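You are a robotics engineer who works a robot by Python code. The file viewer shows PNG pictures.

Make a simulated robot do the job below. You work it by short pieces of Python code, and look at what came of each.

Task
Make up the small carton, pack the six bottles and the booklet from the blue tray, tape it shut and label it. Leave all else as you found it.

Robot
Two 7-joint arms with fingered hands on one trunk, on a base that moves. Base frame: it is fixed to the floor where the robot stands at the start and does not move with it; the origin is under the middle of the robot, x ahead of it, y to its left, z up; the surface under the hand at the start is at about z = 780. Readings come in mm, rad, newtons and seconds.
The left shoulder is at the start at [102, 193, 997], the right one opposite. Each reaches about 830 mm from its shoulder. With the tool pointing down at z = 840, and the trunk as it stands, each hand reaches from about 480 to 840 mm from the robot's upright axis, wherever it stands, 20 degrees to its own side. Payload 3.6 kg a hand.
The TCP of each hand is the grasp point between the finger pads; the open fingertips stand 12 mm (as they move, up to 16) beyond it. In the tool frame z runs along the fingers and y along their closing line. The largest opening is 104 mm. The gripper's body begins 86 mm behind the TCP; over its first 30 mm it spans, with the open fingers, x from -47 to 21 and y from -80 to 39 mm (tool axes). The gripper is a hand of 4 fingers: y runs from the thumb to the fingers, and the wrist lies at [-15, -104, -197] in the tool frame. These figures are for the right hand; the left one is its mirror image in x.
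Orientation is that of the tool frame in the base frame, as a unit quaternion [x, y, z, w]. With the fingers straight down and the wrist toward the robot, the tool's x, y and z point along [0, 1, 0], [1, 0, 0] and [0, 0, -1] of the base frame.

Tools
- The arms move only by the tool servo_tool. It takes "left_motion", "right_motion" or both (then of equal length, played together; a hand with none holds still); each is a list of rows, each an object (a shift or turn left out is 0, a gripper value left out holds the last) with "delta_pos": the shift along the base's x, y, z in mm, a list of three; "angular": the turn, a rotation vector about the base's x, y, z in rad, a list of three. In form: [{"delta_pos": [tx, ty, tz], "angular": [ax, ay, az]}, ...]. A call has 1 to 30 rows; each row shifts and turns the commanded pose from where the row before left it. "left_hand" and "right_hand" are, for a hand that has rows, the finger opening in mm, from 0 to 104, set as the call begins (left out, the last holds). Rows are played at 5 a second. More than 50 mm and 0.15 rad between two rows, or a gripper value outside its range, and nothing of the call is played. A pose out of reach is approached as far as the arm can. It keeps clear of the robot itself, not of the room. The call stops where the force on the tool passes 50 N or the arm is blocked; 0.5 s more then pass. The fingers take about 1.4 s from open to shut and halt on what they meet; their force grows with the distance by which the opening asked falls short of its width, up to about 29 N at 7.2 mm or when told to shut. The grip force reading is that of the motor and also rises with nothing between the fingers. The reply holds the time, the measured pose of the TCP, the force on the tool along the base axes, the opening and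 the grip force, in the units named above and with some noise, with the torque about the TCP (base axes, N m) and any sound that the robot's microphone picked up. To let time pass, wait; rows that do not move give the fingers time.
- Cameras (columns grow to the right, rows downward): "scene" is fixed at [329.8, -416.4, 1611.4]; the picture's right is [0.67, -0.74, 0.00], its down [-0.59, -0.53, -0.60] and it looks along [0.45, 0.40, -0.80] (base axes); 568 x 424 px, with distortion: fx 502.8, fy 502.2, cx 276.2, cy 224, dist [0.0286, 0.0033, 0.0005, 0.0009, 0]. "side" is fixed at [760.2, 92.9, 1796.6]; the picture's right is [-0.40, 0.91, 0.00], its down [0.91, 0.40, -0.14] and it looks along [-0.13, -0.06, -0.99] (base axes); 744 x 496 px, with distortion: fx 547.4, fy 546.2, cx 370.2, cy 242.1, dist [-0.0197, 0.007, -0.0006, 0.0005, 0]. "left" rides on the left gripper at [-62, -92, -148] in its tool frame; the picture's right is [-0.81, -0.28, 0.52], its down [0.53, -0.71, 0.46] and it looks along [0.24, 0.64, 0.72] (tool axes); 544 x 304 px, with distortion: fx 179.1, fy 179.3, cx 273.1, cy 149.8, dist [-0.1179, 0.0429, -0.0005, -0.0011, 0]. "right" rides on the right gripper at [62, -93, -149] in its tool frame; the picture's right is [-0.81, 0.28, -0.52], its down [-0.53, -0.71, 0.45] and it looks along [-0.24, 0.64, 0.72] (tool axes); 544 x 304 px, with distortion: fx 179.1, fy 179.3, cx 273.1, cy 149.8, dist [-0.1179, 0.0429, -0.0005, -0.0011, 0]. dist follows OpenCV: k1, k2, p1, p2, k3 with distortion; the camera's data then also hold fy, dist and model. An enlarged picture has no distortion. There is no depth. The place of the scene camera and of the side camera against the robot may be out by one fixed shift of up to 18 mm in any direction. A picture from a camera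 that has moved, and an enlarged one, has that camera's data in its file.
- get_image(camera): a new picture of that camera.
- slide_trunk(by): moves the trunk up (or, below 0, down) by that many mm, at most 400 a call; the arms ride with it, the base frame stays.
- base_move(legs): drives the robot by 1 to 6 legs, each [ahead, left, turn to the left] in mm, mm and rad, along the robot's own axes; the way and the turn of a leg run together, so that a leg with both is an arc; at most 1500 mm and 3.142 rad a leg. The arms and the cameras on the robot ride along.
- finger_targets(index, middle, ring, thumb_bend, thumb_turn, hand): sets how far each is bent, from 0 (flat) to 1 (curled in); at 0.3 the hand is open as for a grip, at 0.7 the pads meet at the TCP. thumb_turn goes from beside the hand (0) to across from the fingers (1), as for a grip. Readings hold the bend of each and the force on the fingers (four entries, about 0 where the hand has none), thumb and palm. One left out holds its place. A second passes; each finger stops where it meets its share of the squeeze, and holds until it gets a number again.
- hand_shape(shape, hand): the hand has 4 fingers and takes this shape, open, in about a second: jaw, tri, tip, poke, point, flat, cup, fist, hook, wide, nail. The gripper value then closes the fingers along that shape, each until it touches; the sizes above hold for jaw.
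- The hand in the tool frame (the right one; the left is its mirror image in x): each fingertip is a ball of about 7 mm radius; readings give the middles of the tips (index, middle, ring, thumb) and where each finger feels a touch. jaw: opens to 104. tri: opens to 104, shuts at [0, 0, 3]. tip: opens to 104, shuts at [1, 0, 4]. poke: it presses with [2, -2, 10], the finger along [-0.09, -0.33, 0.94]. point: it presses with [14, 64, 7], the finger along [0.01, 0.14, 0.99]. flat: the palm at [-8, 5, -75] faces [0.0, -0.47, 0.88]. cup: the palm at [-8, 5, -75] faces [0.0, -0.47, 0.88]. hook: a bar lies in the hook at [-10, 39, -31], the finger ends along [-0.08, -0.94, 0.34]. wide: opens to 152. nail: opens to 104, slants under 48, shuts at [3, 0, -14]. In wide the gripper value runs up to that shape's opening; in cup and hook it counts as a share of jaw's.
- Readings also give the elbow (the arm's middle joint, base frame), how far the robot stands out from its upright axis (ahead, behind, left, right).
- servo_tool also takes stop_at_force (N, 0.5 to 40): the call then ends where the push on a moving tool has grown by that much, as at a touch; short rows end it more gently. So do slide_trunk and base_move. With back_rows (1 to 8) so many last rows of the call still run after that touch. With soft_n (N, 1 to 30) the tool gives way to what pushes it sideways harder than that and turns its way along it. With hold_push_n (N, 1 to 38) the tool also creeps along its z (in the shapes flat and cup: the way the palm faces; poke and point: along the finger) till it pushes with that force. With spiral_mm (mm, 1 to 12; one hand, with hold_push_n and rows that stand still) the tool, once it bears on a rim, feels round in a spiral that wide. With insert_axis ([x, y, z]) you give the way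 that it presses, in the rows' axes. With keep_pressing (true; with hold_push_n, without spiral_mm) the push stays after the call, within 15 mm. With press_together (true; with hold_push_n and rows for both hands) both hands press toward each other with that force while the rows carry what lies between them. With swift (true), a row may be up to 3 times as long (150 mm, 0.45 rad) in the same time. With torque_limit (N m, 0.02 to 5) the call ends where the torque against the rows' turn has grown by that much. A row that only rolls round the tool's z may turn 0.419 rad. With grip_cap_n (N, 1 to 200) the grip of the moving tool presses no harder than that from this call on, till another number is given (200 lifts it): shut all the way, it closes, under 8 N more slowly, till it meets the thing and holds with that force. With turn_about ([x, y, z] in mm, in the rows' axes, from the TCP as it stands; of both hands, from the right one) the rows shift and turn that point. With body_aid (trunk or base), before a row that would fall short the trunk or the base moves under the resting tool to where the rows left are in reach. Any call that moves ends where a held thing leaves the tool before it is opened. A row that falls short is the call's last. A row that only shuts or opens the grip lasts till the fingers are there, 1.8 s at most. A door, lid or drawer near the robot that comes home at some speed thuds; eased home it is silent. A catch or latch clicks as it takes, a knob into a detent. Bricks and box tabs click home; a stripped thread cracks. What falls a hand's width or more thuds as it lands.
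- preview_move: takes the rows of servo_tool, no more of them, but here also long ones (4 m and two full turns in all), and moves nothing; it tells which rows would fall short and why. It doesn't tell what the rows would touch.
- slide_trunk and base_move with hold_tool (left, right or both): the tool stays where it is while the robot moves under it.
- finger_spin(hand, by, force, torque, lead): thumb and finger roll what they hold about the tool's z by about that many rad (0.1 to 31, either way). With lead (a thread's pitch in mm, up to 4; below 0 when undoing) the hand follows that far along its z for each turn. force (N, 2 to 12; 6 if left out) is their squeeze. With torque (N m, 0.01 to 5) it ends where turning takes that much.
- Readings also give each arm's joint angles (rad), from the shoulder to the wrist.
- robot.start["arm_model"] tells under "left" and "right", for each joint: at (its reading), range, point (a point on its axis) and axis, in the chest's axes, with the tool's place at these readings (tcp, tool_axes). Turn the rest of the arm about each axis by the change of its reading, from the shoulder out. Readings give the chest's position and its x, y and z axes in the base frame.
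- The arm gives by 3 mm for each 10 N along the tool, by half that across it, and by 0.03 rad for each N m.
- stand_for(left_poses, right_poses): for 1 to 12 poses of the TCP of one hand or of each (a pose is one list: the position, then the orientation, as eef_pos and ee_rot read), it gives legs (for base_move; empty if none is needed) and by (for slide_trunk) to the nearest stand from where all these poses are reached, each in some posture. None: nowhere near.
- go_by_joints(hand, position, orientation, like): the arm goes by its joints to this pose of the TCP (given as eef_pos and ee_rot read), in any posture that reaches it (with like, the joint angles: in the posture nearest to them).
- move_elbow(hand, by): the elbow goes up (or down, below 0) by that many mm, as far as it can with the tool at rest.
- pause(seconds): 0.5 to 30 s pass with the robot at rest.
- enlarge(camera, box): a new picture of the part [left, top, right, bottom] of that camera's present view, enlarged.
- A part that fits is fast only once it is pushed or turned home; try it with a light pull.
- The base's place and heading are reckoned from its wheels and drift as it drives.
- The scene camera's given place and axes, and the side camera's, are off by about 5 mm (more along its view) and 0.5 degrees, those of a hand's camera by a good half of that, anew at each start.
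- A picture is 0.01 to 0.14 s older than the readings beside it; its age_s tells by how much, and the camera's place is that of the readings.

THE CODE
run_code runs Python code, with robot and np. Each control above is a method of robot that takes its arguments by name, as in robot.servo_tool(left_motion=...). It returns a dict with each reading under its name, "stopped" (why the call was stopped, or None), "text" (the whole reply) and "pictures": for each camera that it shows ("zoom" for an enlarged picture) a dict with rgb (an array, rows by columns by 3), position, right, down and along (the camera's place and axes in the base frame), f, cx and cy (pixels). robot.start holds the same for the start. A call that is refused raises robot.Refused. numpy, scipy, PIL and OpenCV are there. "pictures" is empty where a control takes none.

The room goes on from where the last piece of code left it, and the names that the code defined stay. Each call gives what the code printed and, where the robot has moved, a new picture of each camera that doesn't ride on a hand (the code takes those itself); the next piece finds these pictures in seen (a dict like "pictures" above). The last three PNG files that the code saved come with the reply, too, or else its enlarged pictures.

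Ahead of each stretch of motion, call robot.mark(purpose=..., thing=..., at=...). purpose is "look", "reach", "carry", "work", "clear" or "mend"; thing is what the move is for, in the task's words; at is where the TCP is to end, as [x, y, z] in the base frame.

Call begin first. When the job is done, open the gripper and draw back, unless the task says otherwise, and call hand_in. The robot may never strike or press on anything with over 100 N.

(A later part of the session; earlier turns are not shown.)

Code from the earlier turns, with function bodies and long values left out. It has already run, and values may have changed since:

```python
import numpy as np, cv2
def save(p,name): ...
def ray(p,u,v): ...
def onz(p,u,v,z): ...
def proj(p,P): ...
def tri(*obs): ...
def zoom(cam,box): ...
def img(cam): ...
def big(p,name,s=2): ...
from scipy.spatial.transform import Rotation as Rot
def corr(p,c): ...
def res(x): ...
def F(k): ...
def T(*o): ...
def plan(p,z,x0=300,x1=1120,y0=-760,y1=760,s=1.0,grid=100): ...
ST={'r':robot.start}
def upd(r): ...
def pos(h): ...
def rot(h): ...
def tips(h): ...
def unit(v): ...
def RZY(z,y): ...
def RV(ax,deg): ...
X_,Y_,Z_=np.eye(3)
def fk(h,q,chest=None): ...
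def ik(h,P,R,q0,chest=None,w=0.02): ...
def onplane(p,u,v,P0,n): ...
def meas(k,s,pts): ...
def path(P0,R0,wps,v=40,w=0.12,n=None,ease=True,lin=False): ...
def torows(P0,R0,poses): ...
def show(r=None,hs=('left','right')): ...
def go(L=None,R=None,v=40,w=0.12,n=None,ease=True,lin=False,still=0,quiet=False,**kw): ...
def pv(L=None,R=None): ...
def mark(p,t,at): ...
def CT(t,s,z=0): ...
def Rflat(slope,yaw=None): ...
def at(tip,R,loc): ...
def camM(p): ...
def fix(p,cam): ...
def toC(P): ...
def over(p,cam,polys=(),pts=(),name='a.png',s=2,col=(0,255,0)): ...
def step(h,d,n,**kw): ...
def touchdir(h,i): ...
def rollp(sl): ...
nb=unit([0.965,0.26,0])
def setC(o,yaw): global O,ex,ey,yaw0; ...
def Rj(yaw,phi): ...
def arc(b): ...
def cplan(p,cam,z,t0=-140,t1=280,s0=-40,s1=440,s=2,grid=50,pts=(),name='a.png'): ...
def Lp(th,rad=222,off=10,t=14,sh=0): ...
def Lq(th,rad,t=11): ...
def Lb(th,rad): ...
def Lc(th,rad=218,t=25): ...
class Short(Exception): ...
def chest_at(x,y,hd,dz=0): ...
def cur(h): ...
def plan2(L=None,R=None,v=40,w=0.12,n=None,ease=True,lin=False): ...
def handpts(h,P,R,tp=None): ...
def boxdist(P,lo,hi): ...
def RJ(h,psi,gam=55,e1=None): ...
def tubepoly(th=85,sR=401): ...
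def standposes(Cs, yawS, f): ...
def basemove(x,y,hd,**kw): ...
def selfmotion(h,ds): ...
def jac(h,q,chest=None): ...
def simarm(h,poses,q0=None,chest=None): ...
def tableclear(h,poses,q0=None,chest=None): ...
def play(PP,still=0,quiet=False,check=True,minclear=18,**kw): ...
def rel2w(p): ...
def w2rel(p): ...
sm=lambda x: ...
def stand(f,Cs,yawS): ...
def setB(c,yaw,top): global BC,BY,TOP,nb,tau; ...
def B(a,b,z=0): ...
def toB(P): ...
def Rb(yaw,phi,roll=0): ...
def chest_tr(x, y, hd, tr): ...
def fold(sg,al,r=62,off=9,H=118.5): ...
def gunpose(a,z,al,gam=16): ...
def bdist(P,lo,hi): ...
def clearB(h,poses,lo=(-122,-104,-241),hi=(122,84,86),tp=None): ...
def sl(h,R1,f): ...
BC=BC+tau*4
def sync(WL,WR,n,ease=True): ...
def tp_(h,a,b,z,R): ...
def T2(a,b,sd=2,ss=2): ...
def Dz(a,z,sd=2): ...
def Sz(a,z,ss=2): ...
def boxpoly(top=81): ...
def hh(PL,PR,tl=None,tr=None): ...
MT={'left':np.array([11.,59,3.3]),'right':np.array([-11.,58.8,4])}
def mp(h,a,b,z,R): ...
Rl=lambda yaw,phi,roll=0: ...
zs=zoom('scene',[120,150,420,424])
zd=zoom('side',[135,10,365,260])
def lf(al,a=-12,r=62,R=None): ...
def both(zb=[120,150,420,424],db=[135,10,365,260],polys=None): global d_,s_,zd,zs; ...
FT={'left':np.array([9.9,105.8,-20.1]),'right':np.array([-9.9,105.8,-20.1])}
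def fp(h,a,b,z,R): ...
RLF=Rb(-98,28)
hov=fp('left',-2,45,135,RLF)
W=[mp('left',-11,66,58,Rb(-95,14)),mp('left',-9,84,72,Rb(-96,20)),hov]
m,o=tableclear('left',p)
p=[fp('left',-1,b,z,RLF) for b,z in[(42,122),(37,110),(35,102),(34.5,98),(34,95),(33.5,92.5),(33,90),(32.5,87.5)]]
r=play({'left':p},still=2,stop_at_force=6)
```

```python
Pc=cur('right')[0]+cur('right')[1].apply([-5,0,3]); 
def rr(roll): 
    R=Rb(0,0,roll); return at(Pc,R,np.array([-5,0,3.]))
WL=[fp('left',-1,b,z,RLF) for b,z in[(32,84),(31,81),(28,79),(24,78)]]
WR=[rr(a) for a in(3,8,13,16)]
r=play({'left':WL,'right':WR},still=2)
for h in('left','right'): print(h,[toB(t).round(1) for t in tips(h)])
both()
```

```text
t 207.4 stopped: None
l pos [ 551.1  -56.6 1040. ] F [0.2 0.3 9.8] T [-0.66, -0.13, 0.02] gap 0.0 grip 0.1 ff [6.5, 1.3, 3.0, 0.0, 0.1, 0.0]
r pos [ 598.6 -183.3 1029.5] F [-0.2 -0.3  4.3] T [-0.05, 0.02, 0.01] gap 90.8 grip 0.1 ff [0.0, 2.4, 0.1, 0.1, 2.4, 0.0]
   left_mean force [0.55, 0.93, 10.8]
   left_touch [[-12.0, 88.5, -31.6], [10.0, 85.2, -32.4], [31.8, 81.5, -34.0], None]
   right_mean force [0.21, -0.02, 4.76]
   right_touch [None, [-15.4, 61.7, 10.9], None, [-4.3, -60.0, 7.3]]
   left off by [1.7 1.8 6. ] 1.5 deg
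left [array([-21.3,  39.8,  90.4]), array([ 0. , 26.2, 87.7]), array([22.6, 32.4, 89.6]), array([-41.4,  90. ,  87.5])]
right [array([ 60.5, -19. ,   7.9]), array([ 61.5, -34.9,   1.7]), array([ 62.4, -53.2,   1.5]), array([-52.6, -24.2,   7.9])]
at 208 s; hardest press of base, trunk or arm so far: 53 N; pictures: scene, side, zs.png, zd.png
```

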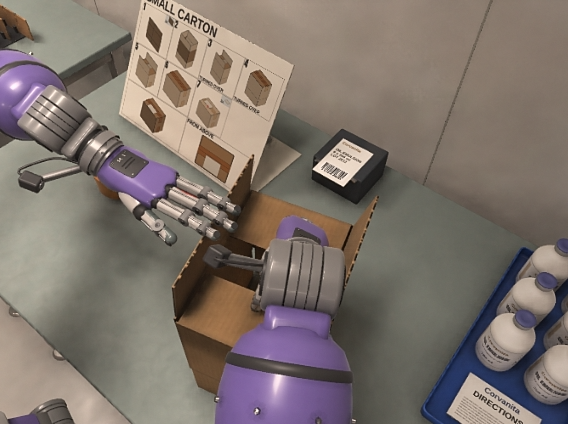

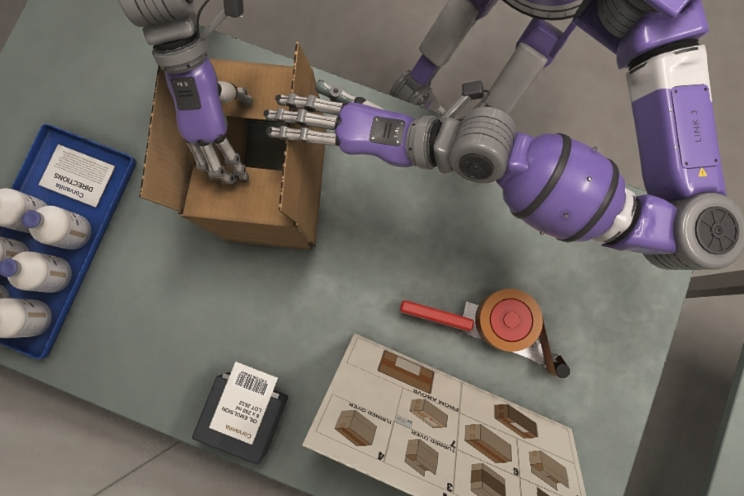

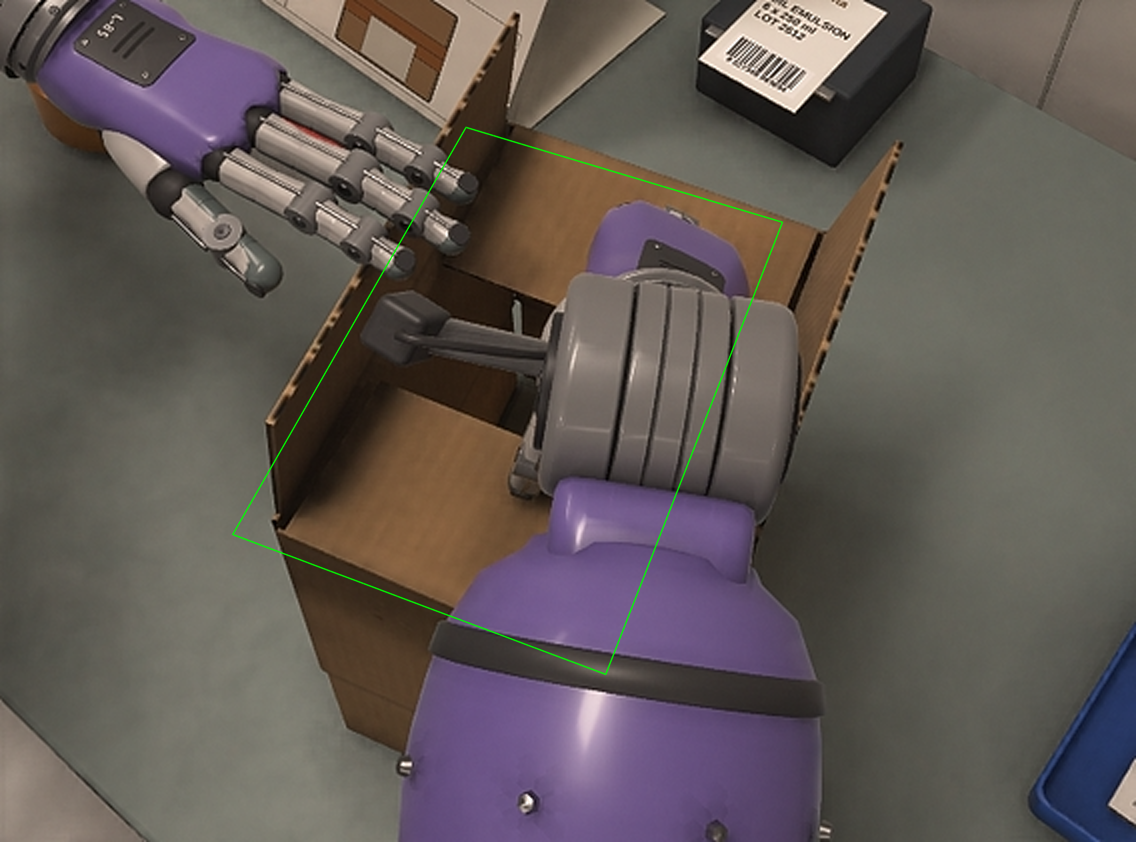

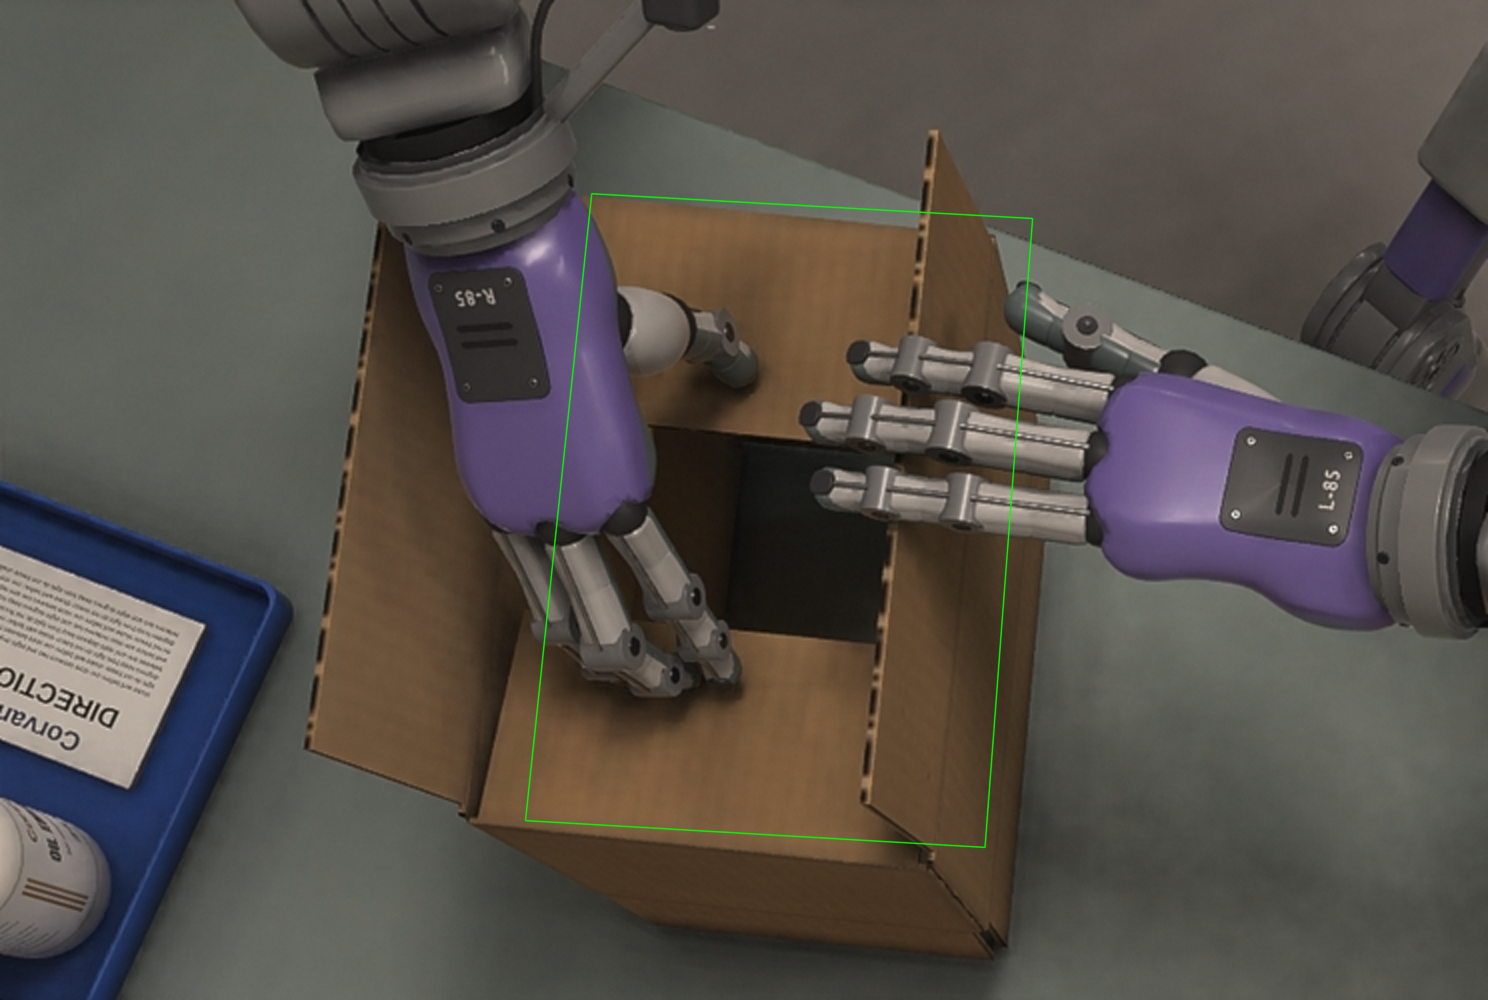

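```python
def le(th,ov=31.5,dz=-7,R=None,a=-1):
    t=np.radians(th); return fp('left',a,65-81*np.sin(t)-ov,4+81*np.cos(t)+dz,RLF if R is None else R)
r=play({'left':[le(t,dz=d) for t,d in[(10,-7),(15,-7),(21,-7),(27,-6.5),(32,-6),(35,-5.5)]]},still=2); show(r,('right',))
for h in('left','right'): print(h,[toB(t).round(1) for t in tips(h)])
both()
```

```text
t 212.1 stopped: None
l pos [ 562.8  -93.6 1025.4] F [-0.4 -0.2  8.3] T [-0.44, -0.1, -0.01] gap 96.0 grip 0.1 ff [7.8, 0.1, 1.0, 0.1, 0.0, 0.1]
   left_mean force [0.02, -0.86, 9.06]
   left_touch [[-12.6, 83.0, -30.7], None, [31.2, 78.1, -33.9], None]
   right_mean force [-0.38, 0.72, 4.38]
   right_touch [None, None, [-31.4, 64.2, 6.8], [-4.8, -60.2, 8.0]]
   left off by [ 0.5 -0.6  4.5] 1.1 deg
t 212.1 stopped: None
r pos [ 598.4 -183.4 1029.4] F [-0.7  0.2  3.9] T [-0.08, -0.04, -0.08] gap 90.9 grip 0.1 ff [0.0, 0.0, 2.8, 0.0, 2.0, 0.0]
   left_mean force [0.02, -0.86, 9.06]
   left_touch [[-12.6, 83.0, -30.7], None, [31.2, 78.1, -33.9], None]
   right_mean force [-0.38, 0.72, 4.38]
   right_touch [None, None, [-31.4, 64.2, 6.8], [-4.8, -60.2, 8.0]]
left [array([-22.4,   1.8,  71.7]), array([ -1.5, -12.8,  73.2]), array([22.1, -6.8, 73.3]), array([-43.2,  50.9,  72.9])]
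right [array([ 60.2, -19.1,   7.8]), array([ 61.3, -35. ,   1.6]), array([ 61.5, -51.9,   1.3]), array([-52.8, -24.1,   7.8])]
at 213 s; hardest press of base, trunk or arm so far: 53 N; pictures: scene, side, zs.png, zd.png
```

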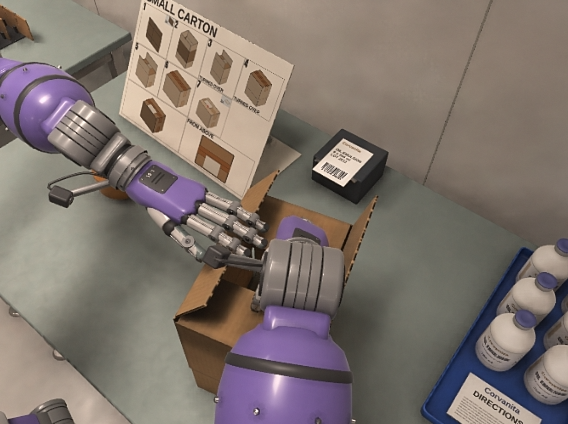

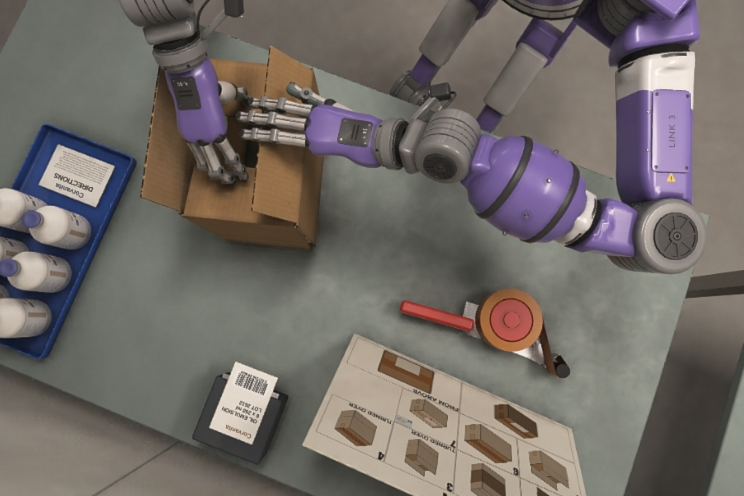

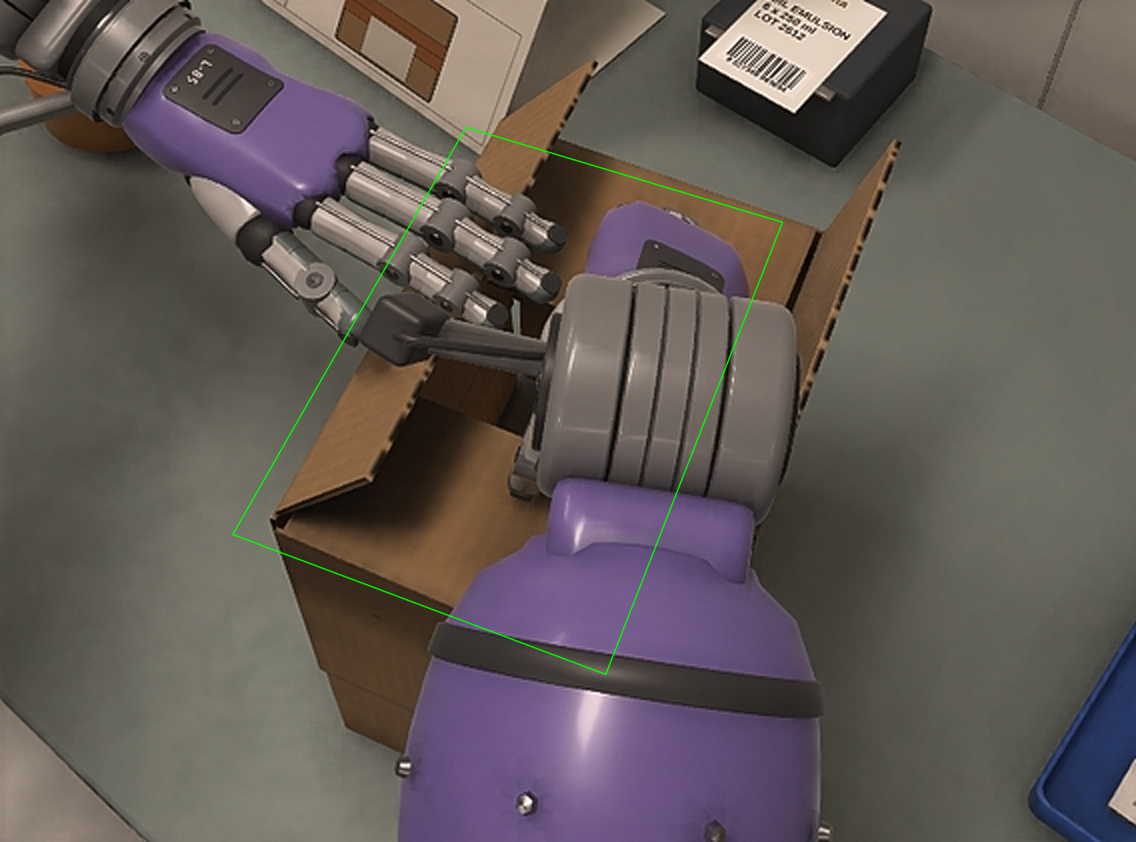

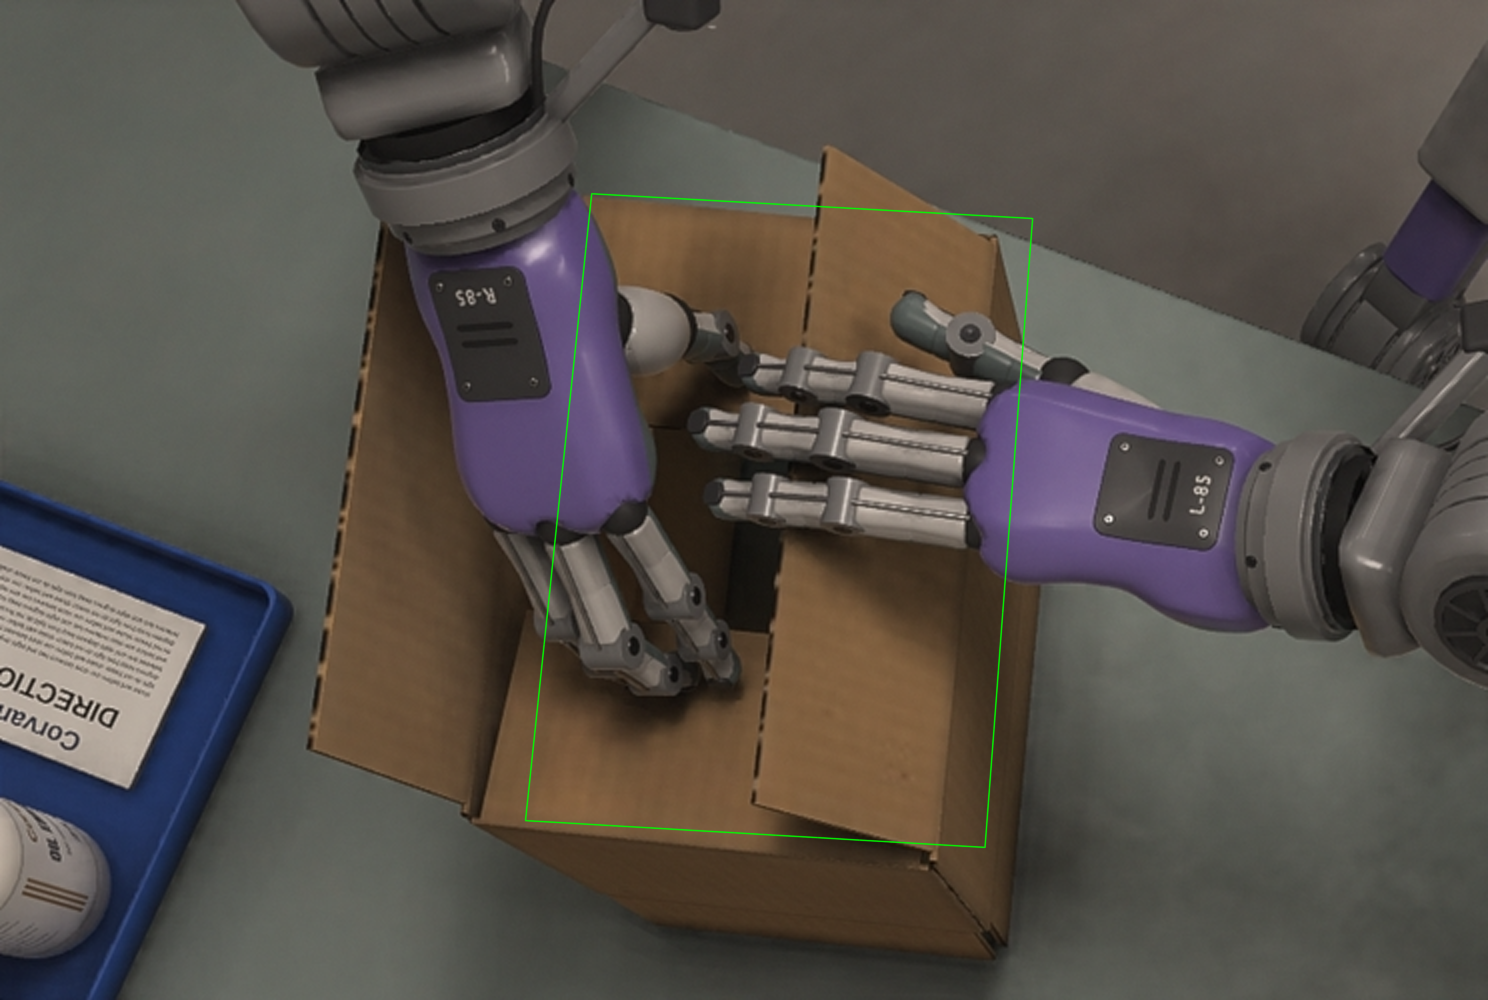

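```python
for n,a,b in[('R long flap far tip',(311,748),(897,143)),('far-right crease',(469,816),(820,233)),('L far tip',(754,803),(594,62)),('L near tip',(826,148),(371,478)),('near-left crease',(993,240),(274,521))]:
    X,e=T2(a,b); print(n,X.round(1),np.round(e,1),toB(X).round(1))
print('FL',toB(Dz((932,860),1024)).round(1))
print(ST['r']['stands out'],ST['r']['chest position'],fk('right',np.array(ST['r']['right_joint angles']))[2][1])
g1=zoom('side',[390,280,580,400]); big(g1,'g1.png',2)
g2=zoom('side',[300,330,600,496]); big(g2,'g2.png',2)
```

```text
R long flap far tip [ 737.5 -237.7 1102.7] [0.3 0.3] [ 113.4 -125.4   81.7]
far-right crease [ 733.5 -213.4 1021.9] [0.5 0.5] [ 118.2 -101.2    0.9]
L far tip [ 695.2 -103.7 1091.4] [0.1 0.1] [120.7  15.   70.4]
L near tip [ 482.3 -180.1 1089.9] [1.1 1.1] [-105.5   18.    68.9]
near-left crease [ 462.4 -133.9 1023. ] [0.3 0.3] [-108.    68.2    2. ]
FL [124.8  64.2   3. ]
[614.0, 266.0, 466.0, 493.0] [175.2, 64.4, 1154.5] [ 138.6 -125.5 1144.6]
at 215 s; hardest press of base, trunk or arm so far: 53 N; pictures: g1.png, g2.png
```

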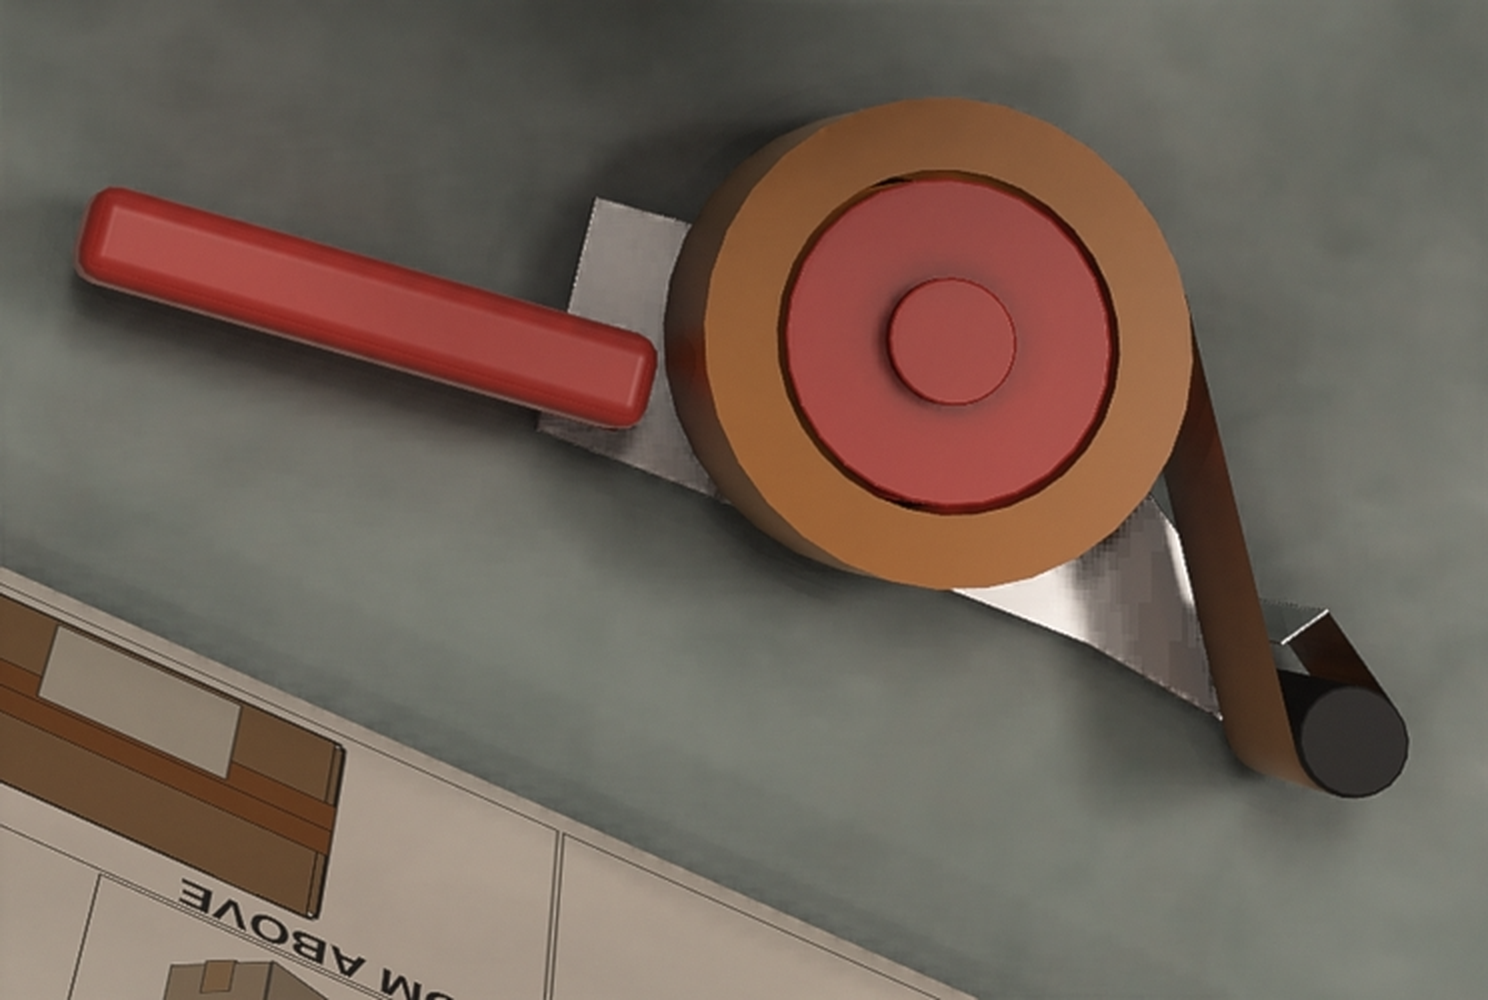

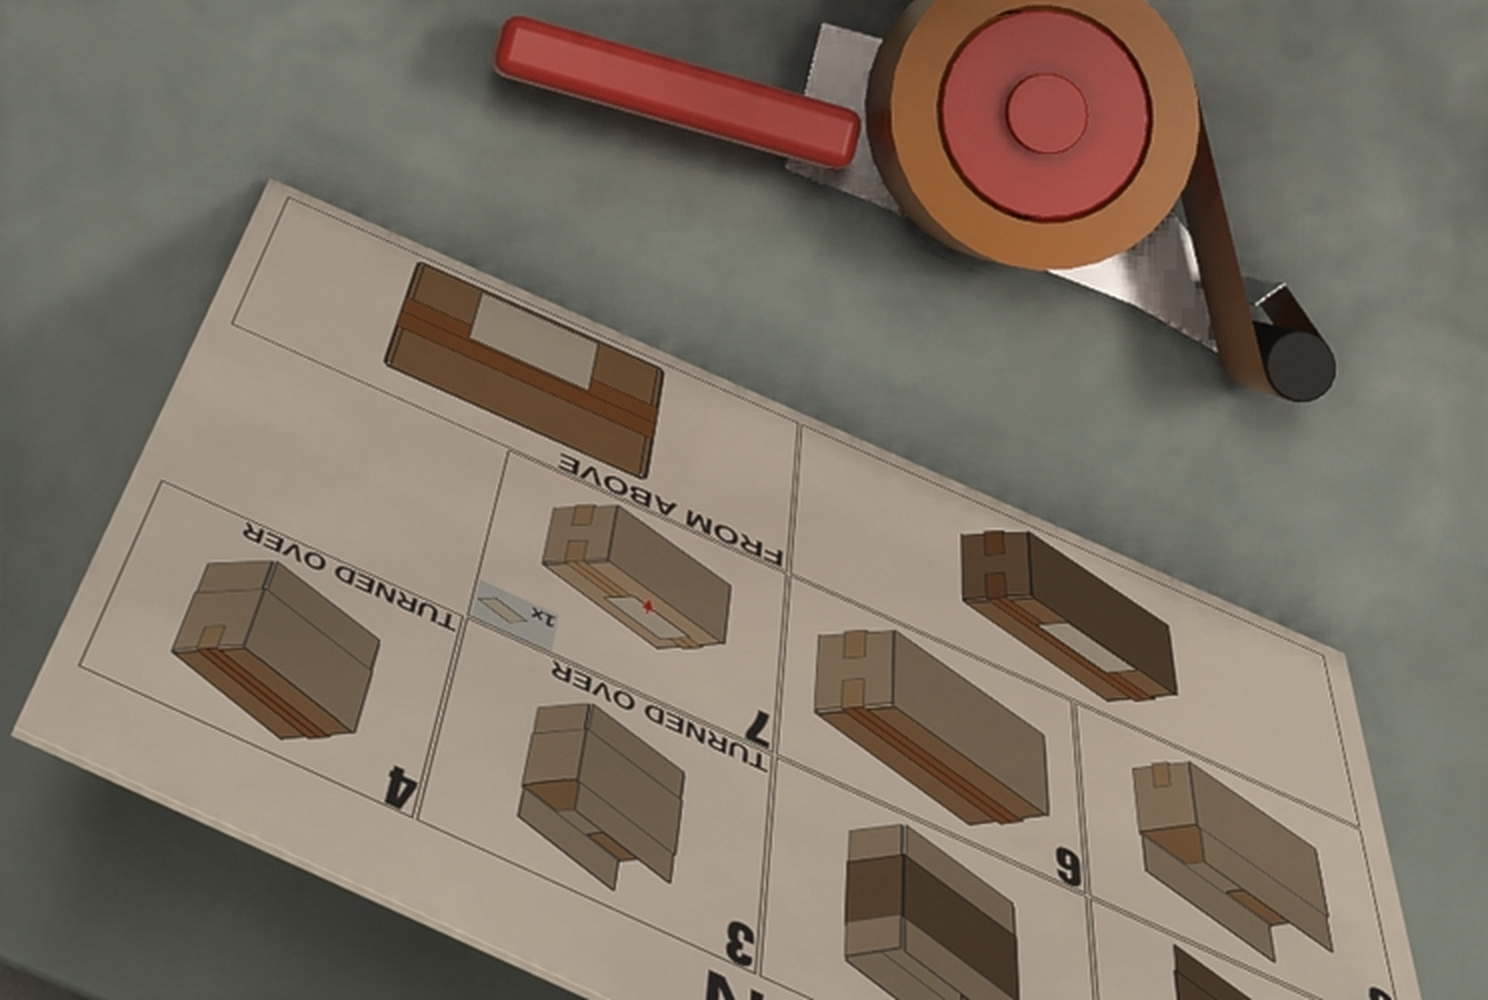

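```python
OLD=(BC.copy(),BY)
c=B(5.3,-17.5); setB(c[:2],19.6,1021); print(BC)
print(ST['r']['chest axes'])
```

```text
[ 598.5 -174.5 1021. ]
[[0.8336, -0.2398, -0.4975], [0.2764, 0.961, -0.0001], [0.4782, -0.1374, 0.8674]]
at 215 s; hardest press of base, trunk or arm so far: 53 N; pictures: none, as the robot has not moved
```

```python
gh=unit(np.array([0.157,-0.988,0])); gu=np.cross(-Z_,gh); 
G0=Rot.from_matrix(np.stack([gh,gu,-Z_],1)); GP0=np.array([707.2,426.1,811.5])
def ggrasp(phi,hh_=203,loc=(10,22,-48)):
    R=Rj(9.0,phi); return at(GP0+hh_*gh+36*gu-2*Z_,R,np.array(loc,float))
def Guse(al):
    c,s=np.cos(np.radians(al)),np.sin(np.radians(al)); return Rot.from_matrix(np.stack([c*tau+s*Z_,-s*tau+c*Z_,-nb],1))
def gp(a,z,al,grasp,b=0):
    Rr=Guse(al)*G0.inv(); return (B(a,b,z)+Rr.apply(grasp[0]-GP0),Rr*grasp[1])
def wr(h,p): return p[0]+p[1].apply([(-15 if h=='right' else 15),-104,-197])
seq=[(-131,-45,76),(-131,15,72),(-60,17,62),(0,17,55),(70,17,45),(131,15,35),(131,-50,33),(133,-50,58)]
for phi in(-40,-25,0,28):
    g=ggrasp(phi); print(phi,'grasp TCP',g[0].round(),'wrist',wr('left',g).round(),[wr('left',gp(*s,g)).round().tolist() for s in (seq[0],seq[1],seq[5],seq[6])])
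def shoulders(x,y,hd,dz=0):
    ch=chest_at(x,y,hd,dz); return {h:fk(h,np.array(ST['r'][h+'_joint angles']),ch)[2][1] for h in('left','right')},ch
RH=[fp('right',70,-115,75,Rb(60,20)),fp('right',95,12,13,Rb(60,24)),fp('right',60,-45,13,Rb(60,24))]
for phi in(-25,0):
  g=ggrasp(phi); out=[]
  for hd in(-30,-16,0,15):
    best=[]
    for x in range(60,200,20):
      for y in range(-300,120,20):
        S,ch=shoulders(x,y,hd)
        dl=[np.linalg.norm(wr('left',gp(*s,g))-S['left']) for s in seq]; dr=[np.linalg.norm(wr('right',p)-S['right']) for p in RH]
        dc=min(ch[1][:,0][:2]@(wr('left',gp(*s,g))-ch[0])[:2]/np.linalg.norm(ch[1][:,0][:2]) for s in seq)
        best.append((round(min(min(dl)-255,580-max(dl),580-max(dr),dc-200)),x,y,hd,round(min(dl)),round(max(dl)),np.round(dr).tolist(),round(dc)))
    best.sort(reverse=True); print(phi,best[0],best[1])
S,ch=shoulders(121.1,83.1,-15.9)
g=ggrasp(-25); print([round(np.linalg.norm(wr('left',gp(*s,g))-S['left'])) for s in seq],[round(np.linalg.norm(wr('right',p)-S['right'])) for p in RH])
```

```text
-40 grasp TCP [658. 203. 787.] wrist [ 702.  225. 1005.] [[422.0, -32.0, 1177.0], [435.0, -28.0, 1236.0], [790.0, 99.0, 1180.0], [795.0, 100.0, 1110.0]]
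-25 grasp TCP [665. 204. 775.] wrist [652. 217. 998.] [[378.0, -55.0, 1189.0], [392.0, -50.0, 1251.0], [765.0, 83.0, 1221.0], [771.0, 85.0, 1152.0]]
0 grasp TCP [683. 207. 762.] wrist [578. 205. 958.] [[323.0, -117.0, 1207.0], [338.0, -111.0, 1274.0], [738.0, 31.0, 1282.0], [746.0, 34.0, 1215.0]]
28 grasp TCP [708. 211. 757.] wrist [524. 197. 882.] [[298.0, -207.0, 1221.0], [314.0, -201.0, 1291.0], [734.0, -52.0, 1327.0], [743.0, -48.0, 1261.0]]
-25 (-43, 180, 40, -30, 229, 440, [623.0, 545.0, 564.0], 162) (-48, 180, 20, -30, 210, 437, [612.0, 537.0, 554.0], 152)
-25 (-13, 140, 0, -16, 248, 512, [591.0, 519.0, 533.0], 187) (-19, 120, -20, -16, 242, 530, [599.0, 531.0, 542.0], 200)
-25 (1, 120, -40, 0, 278, 579, [546.0, 475.0, 488.0], 201) (1, 120, -60, 0, 263, 578, [536.0, 469.0, 479.0], 201)
-25 (-25, 160, -140, 15, 231, 588, [433.0, 370.0, 377.0], 175) (-27, 140, -120, 15, 258, 607, [460.0, 394.0, 403.0], 189)
0 (-49, 160, 20, -30, 270, 455, [629.0, 556.0, 571.0], 152) (-51, 140, -20, -30, 233, 465, [627.0, 562.0, 571.0], 149)
0 (-27, 100, -40, -16, 265, 539, [607.0, 545.0, 553.0], 178) (-27, 100, -60, -16, 247, 536, [599.0, 540.0, 545.0], 173)
0 (-19, 80, -140, 0, 244, 599, [540.0, 492.0, 490.0], 186) (-20, 80, -120, 0, 258, 600, [547.0, 495.0, 496.0], 186)
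0 (-40, 120, -200, 15, 224, 611, [446.0, 401.0, 397.0], 160) (-41, 120, -220, 15, 214, 612, [440.0, 401.0, 393.0], 165)
[331, 346, 375, 416, 481, 550, 550, 485] [653, 570, 592]
at 215 s; hardest press of base, trunk or arm so far: 53 N; pictures: none, as the robot has not moved
```

```python
P0,R0=cur('left')
mark('work','carton left long bottom flap: keep it down, make room for the right hand',P0-33*tau)
r=play({'left':[(P0-d*tau+z*Z_,R0) for d,z in[(5,1.5),(16,2),(27,1.5),(33,0)]]},still=1); show(r,('right',))
PL,PR=pos('left'),pos('right')
mark('reach','carton right long bottom flap: take a stand for it',PR)
r=basemove(120,-48,0,hold_tool='both')
print(pos('left')-PL,pos('right')-PR, r['left_joint angles'],r['right_joint angles'])
for h in('left','right'): print(h,[toB(t).round(1) for t in tips(h)])
both()
```

```text
t 217.2 stopped: None
l pos [ 533.2 -103.6 1023.3] F [ 3.2 -0.3  6.2] T [-0.38, 0.19, 0.25] gap 96.0 grip 0.0 ff [5.0, 0.1, 1.4, 0.0, 0.0, 0.0]
   left_touch [[-12.6, 84.7, -32.9], None, [31.2, 80.0, -33.9], None]
   right_touch [None, [-15.2, 61.8, 11.0], [-33.2, 64.9, 6.2], [-4.8, -60.7, 7.9]]
   left off by [2.  0.5 2.4] 1.0 deg
t 217.2 stopped: None
r pos [ 600.4 -184.4 1028. ] F [-1.3  0.5  4.9] T [-0.05, -0.02, -0.07] gap 90.8 grip 0.1 ff [0.1, 1.5, 1.2, 0.0, 2.0, 0.0]
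   left_touch [[-12.6, 84.7, -32.9], None, [31.2, 80.0, -33.9], None]
   right_touch [None, [-15.2, 61.8, 11.0], [-33.2, 64.9, 6.2], [-4.8, -60.7, 7.9]]
t 221.0 stopped: None
l pos [ 531.9 -102.1 1023.7] F [-0.2 -0.2  5. ] T [-0.35, 0.0, 0.03] gap 96.0 grip 0.0 ff [5.6, 0.0, 0.0, 0.0, 0.1, 0.0]
r pos [ 601.6 -183.6 1028.5] F [-0.7 -1.1  5.2] T [-0.04, -0.07, -0.04] gap 90.4 grip 0.1 ff [0.1, 1.0, 2.1, 0.0, 1.9, 0.0]
   left_touch [[-11.7, 84.9, -32.6], None, None, None]
   right_touch [None, [-15.4, 62.7, 10.3], [-31.2, 65.1, 6.6], [-5.0, -61.6, 8.2]]
base [122.8, -45.3, 0.0] [423.5, 355.4, 1107.7] [367.2, -502.4, 1108.4]
[-1.3  1.5  0.4] [1.2 0.8 0.5] [1.895, 0.843, -1.354, 2.224, 1.497, -0.56, 0.012] [1.773, 1.047, -0.958, 2.131, 1.395, -1.272, 0.763]
left [array([-60.,  21.,  71.]), array([-38.8,   6.5,  71. ]), array([-16.6,  13.8,  70.2]), array([-81.6,  69.6,  71.1])]
right [array([57.8, -1.3,  7. ]), array([ 60.5, -17.7,   0.8]), array([ 60.7, -34.3,  -0.3]), array([-56. ,  -9.6,   5.9])]
at 222 s; hardest press of base, trunk or arm so far: 53 N; pictures: scene, side, zs.png, zd.png
```

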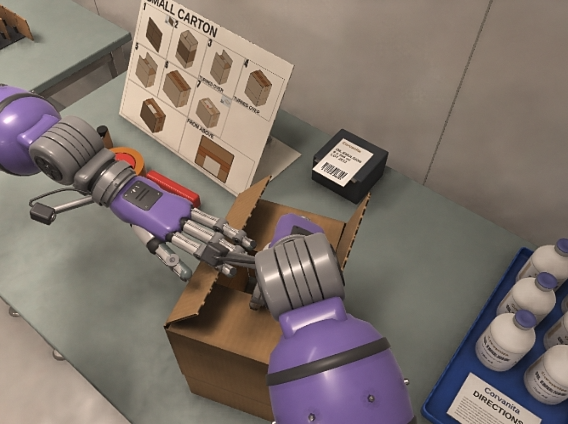

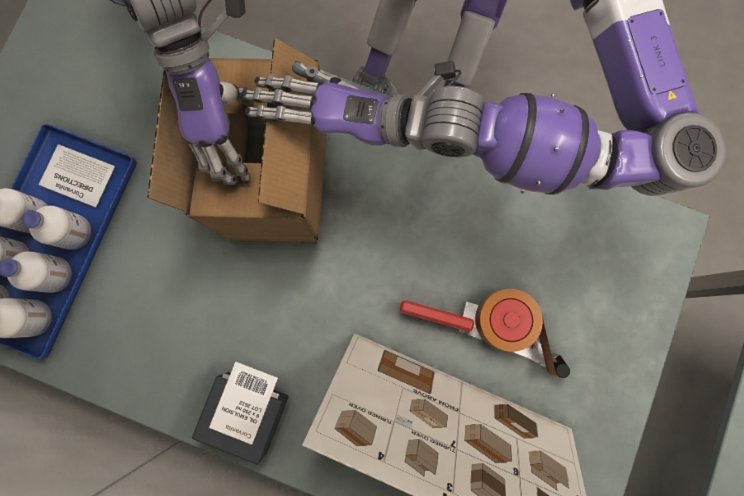

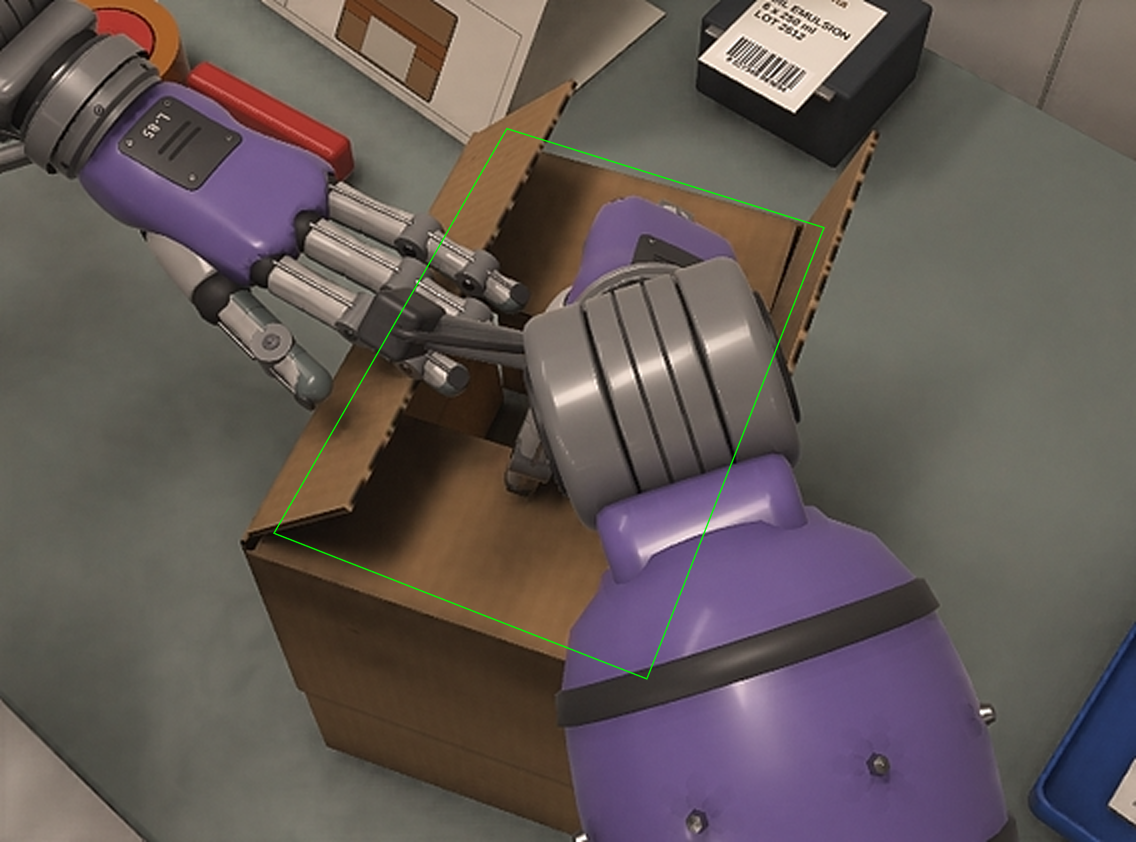

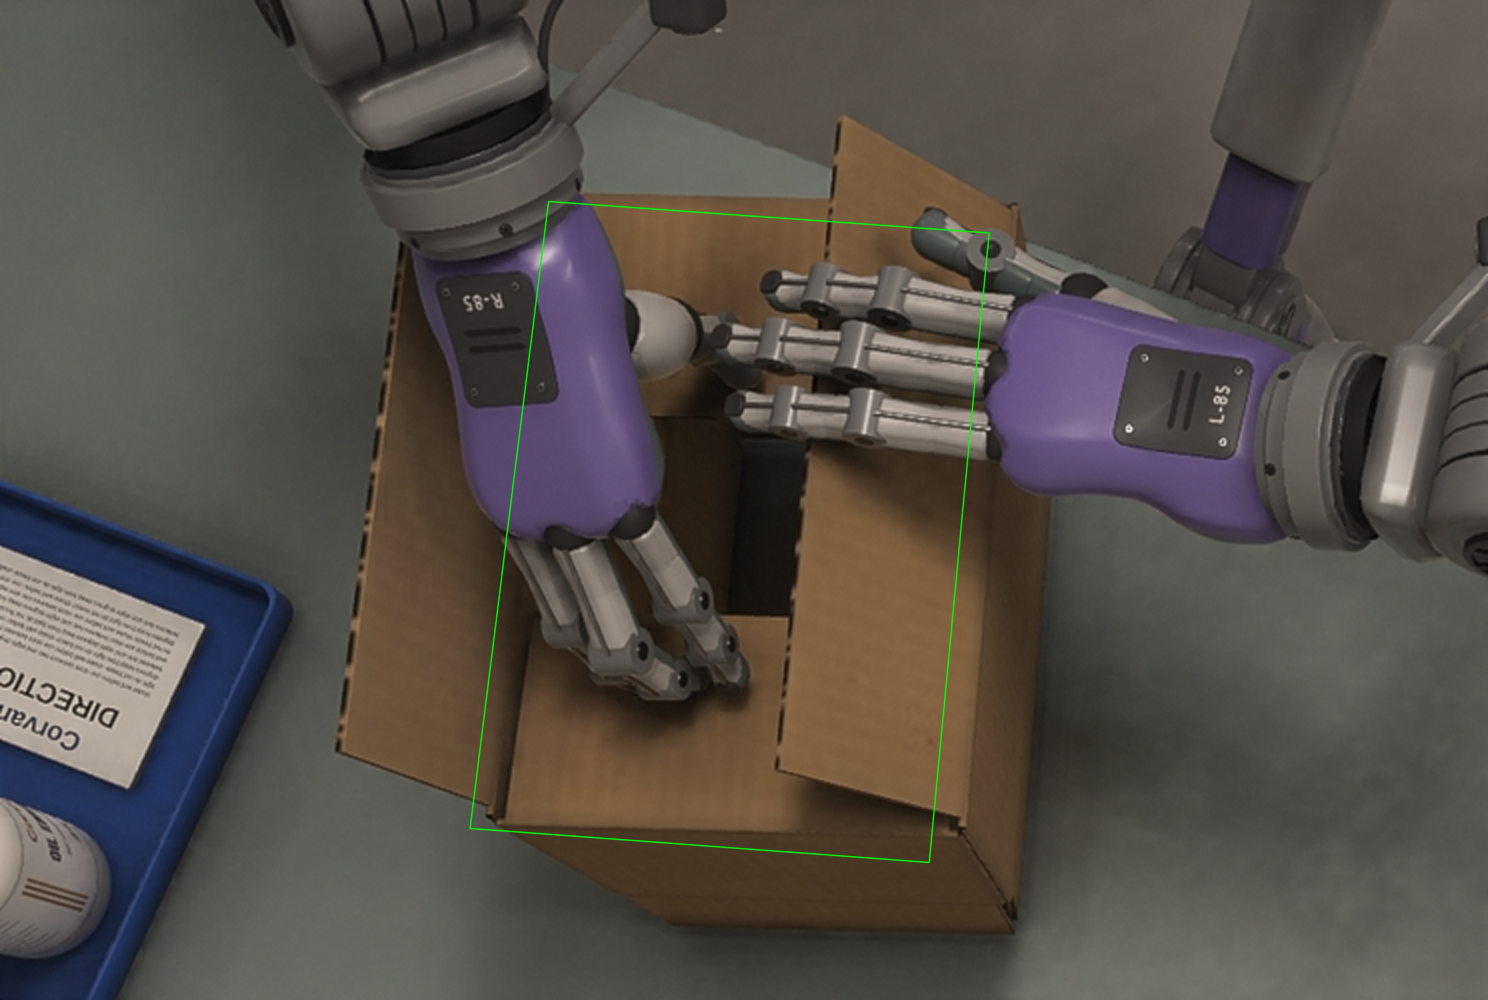

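```python
for n,a,b in[('R long flap far tip',(339,751),(875,133)),('far-right crease',(492,815),(803,226)),('L far tip',(779,768),(573,82)),('L near tip',(843,118),(350,510)),('near-left crease',(1016,207),(246,545)),('ring tip',(745,407),(508,293)),('index tip',(779,289),(448,376))]:
    X,e=T2(a,b); print(n,X.round(1),np.round(e,1),toB(X).round(1))
print('FL',toB(Dz((963,825),1024)).round(1))
print([toB(t).round(1) for t in tips('left')])
over(zd,'side',[],list(tips('left'))+list(tips('right')),name='zd.png',s=2); over(zs,'scene',[],list(tips('left'))+list(tips('right')),name='zs.png',s=2)
```

```text
R long flap far tip [ 734.8 -228.2 1104.3] [0.2 0.2] [110.4 -96.3  83.3]
far-right crease [ 730.1 -205.6 1023.7] [0.3 0.3] [113.6 -73.4   2.7]
L far tip [ 681.6 -102.6 1088.2] [0.7 0.7] [102.4  39.9  67.2]
L near tip [ 468.8 -181.5 1085.5] [1.7 1.7] [-124.5   36.9   64.5]
near-left crease [ 447.3 -132.4 1021.7] [1.1 1.1] [-128.3   90.5    0.7]
ring tip [ 576.1 -163.4 1093.6] [0.1 0.1] [-17.4  18.   72.6]
index tip [ 533.4 -171.7 1091.1] [0.3 0.3] [-60.3  24.5  70.1]
FL [104.8  93.3   3. ]
[array([-60.,  21.,  71.]), array([-38.8,   6.5,  71. ]), array([-16.6,  13.8,  70.2]), array([-81.6,  69.6,  71.1])]
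at 222 s; hardest press of base, trunk or arm so far: 53 N; pictures: zd.png, zs.png
```

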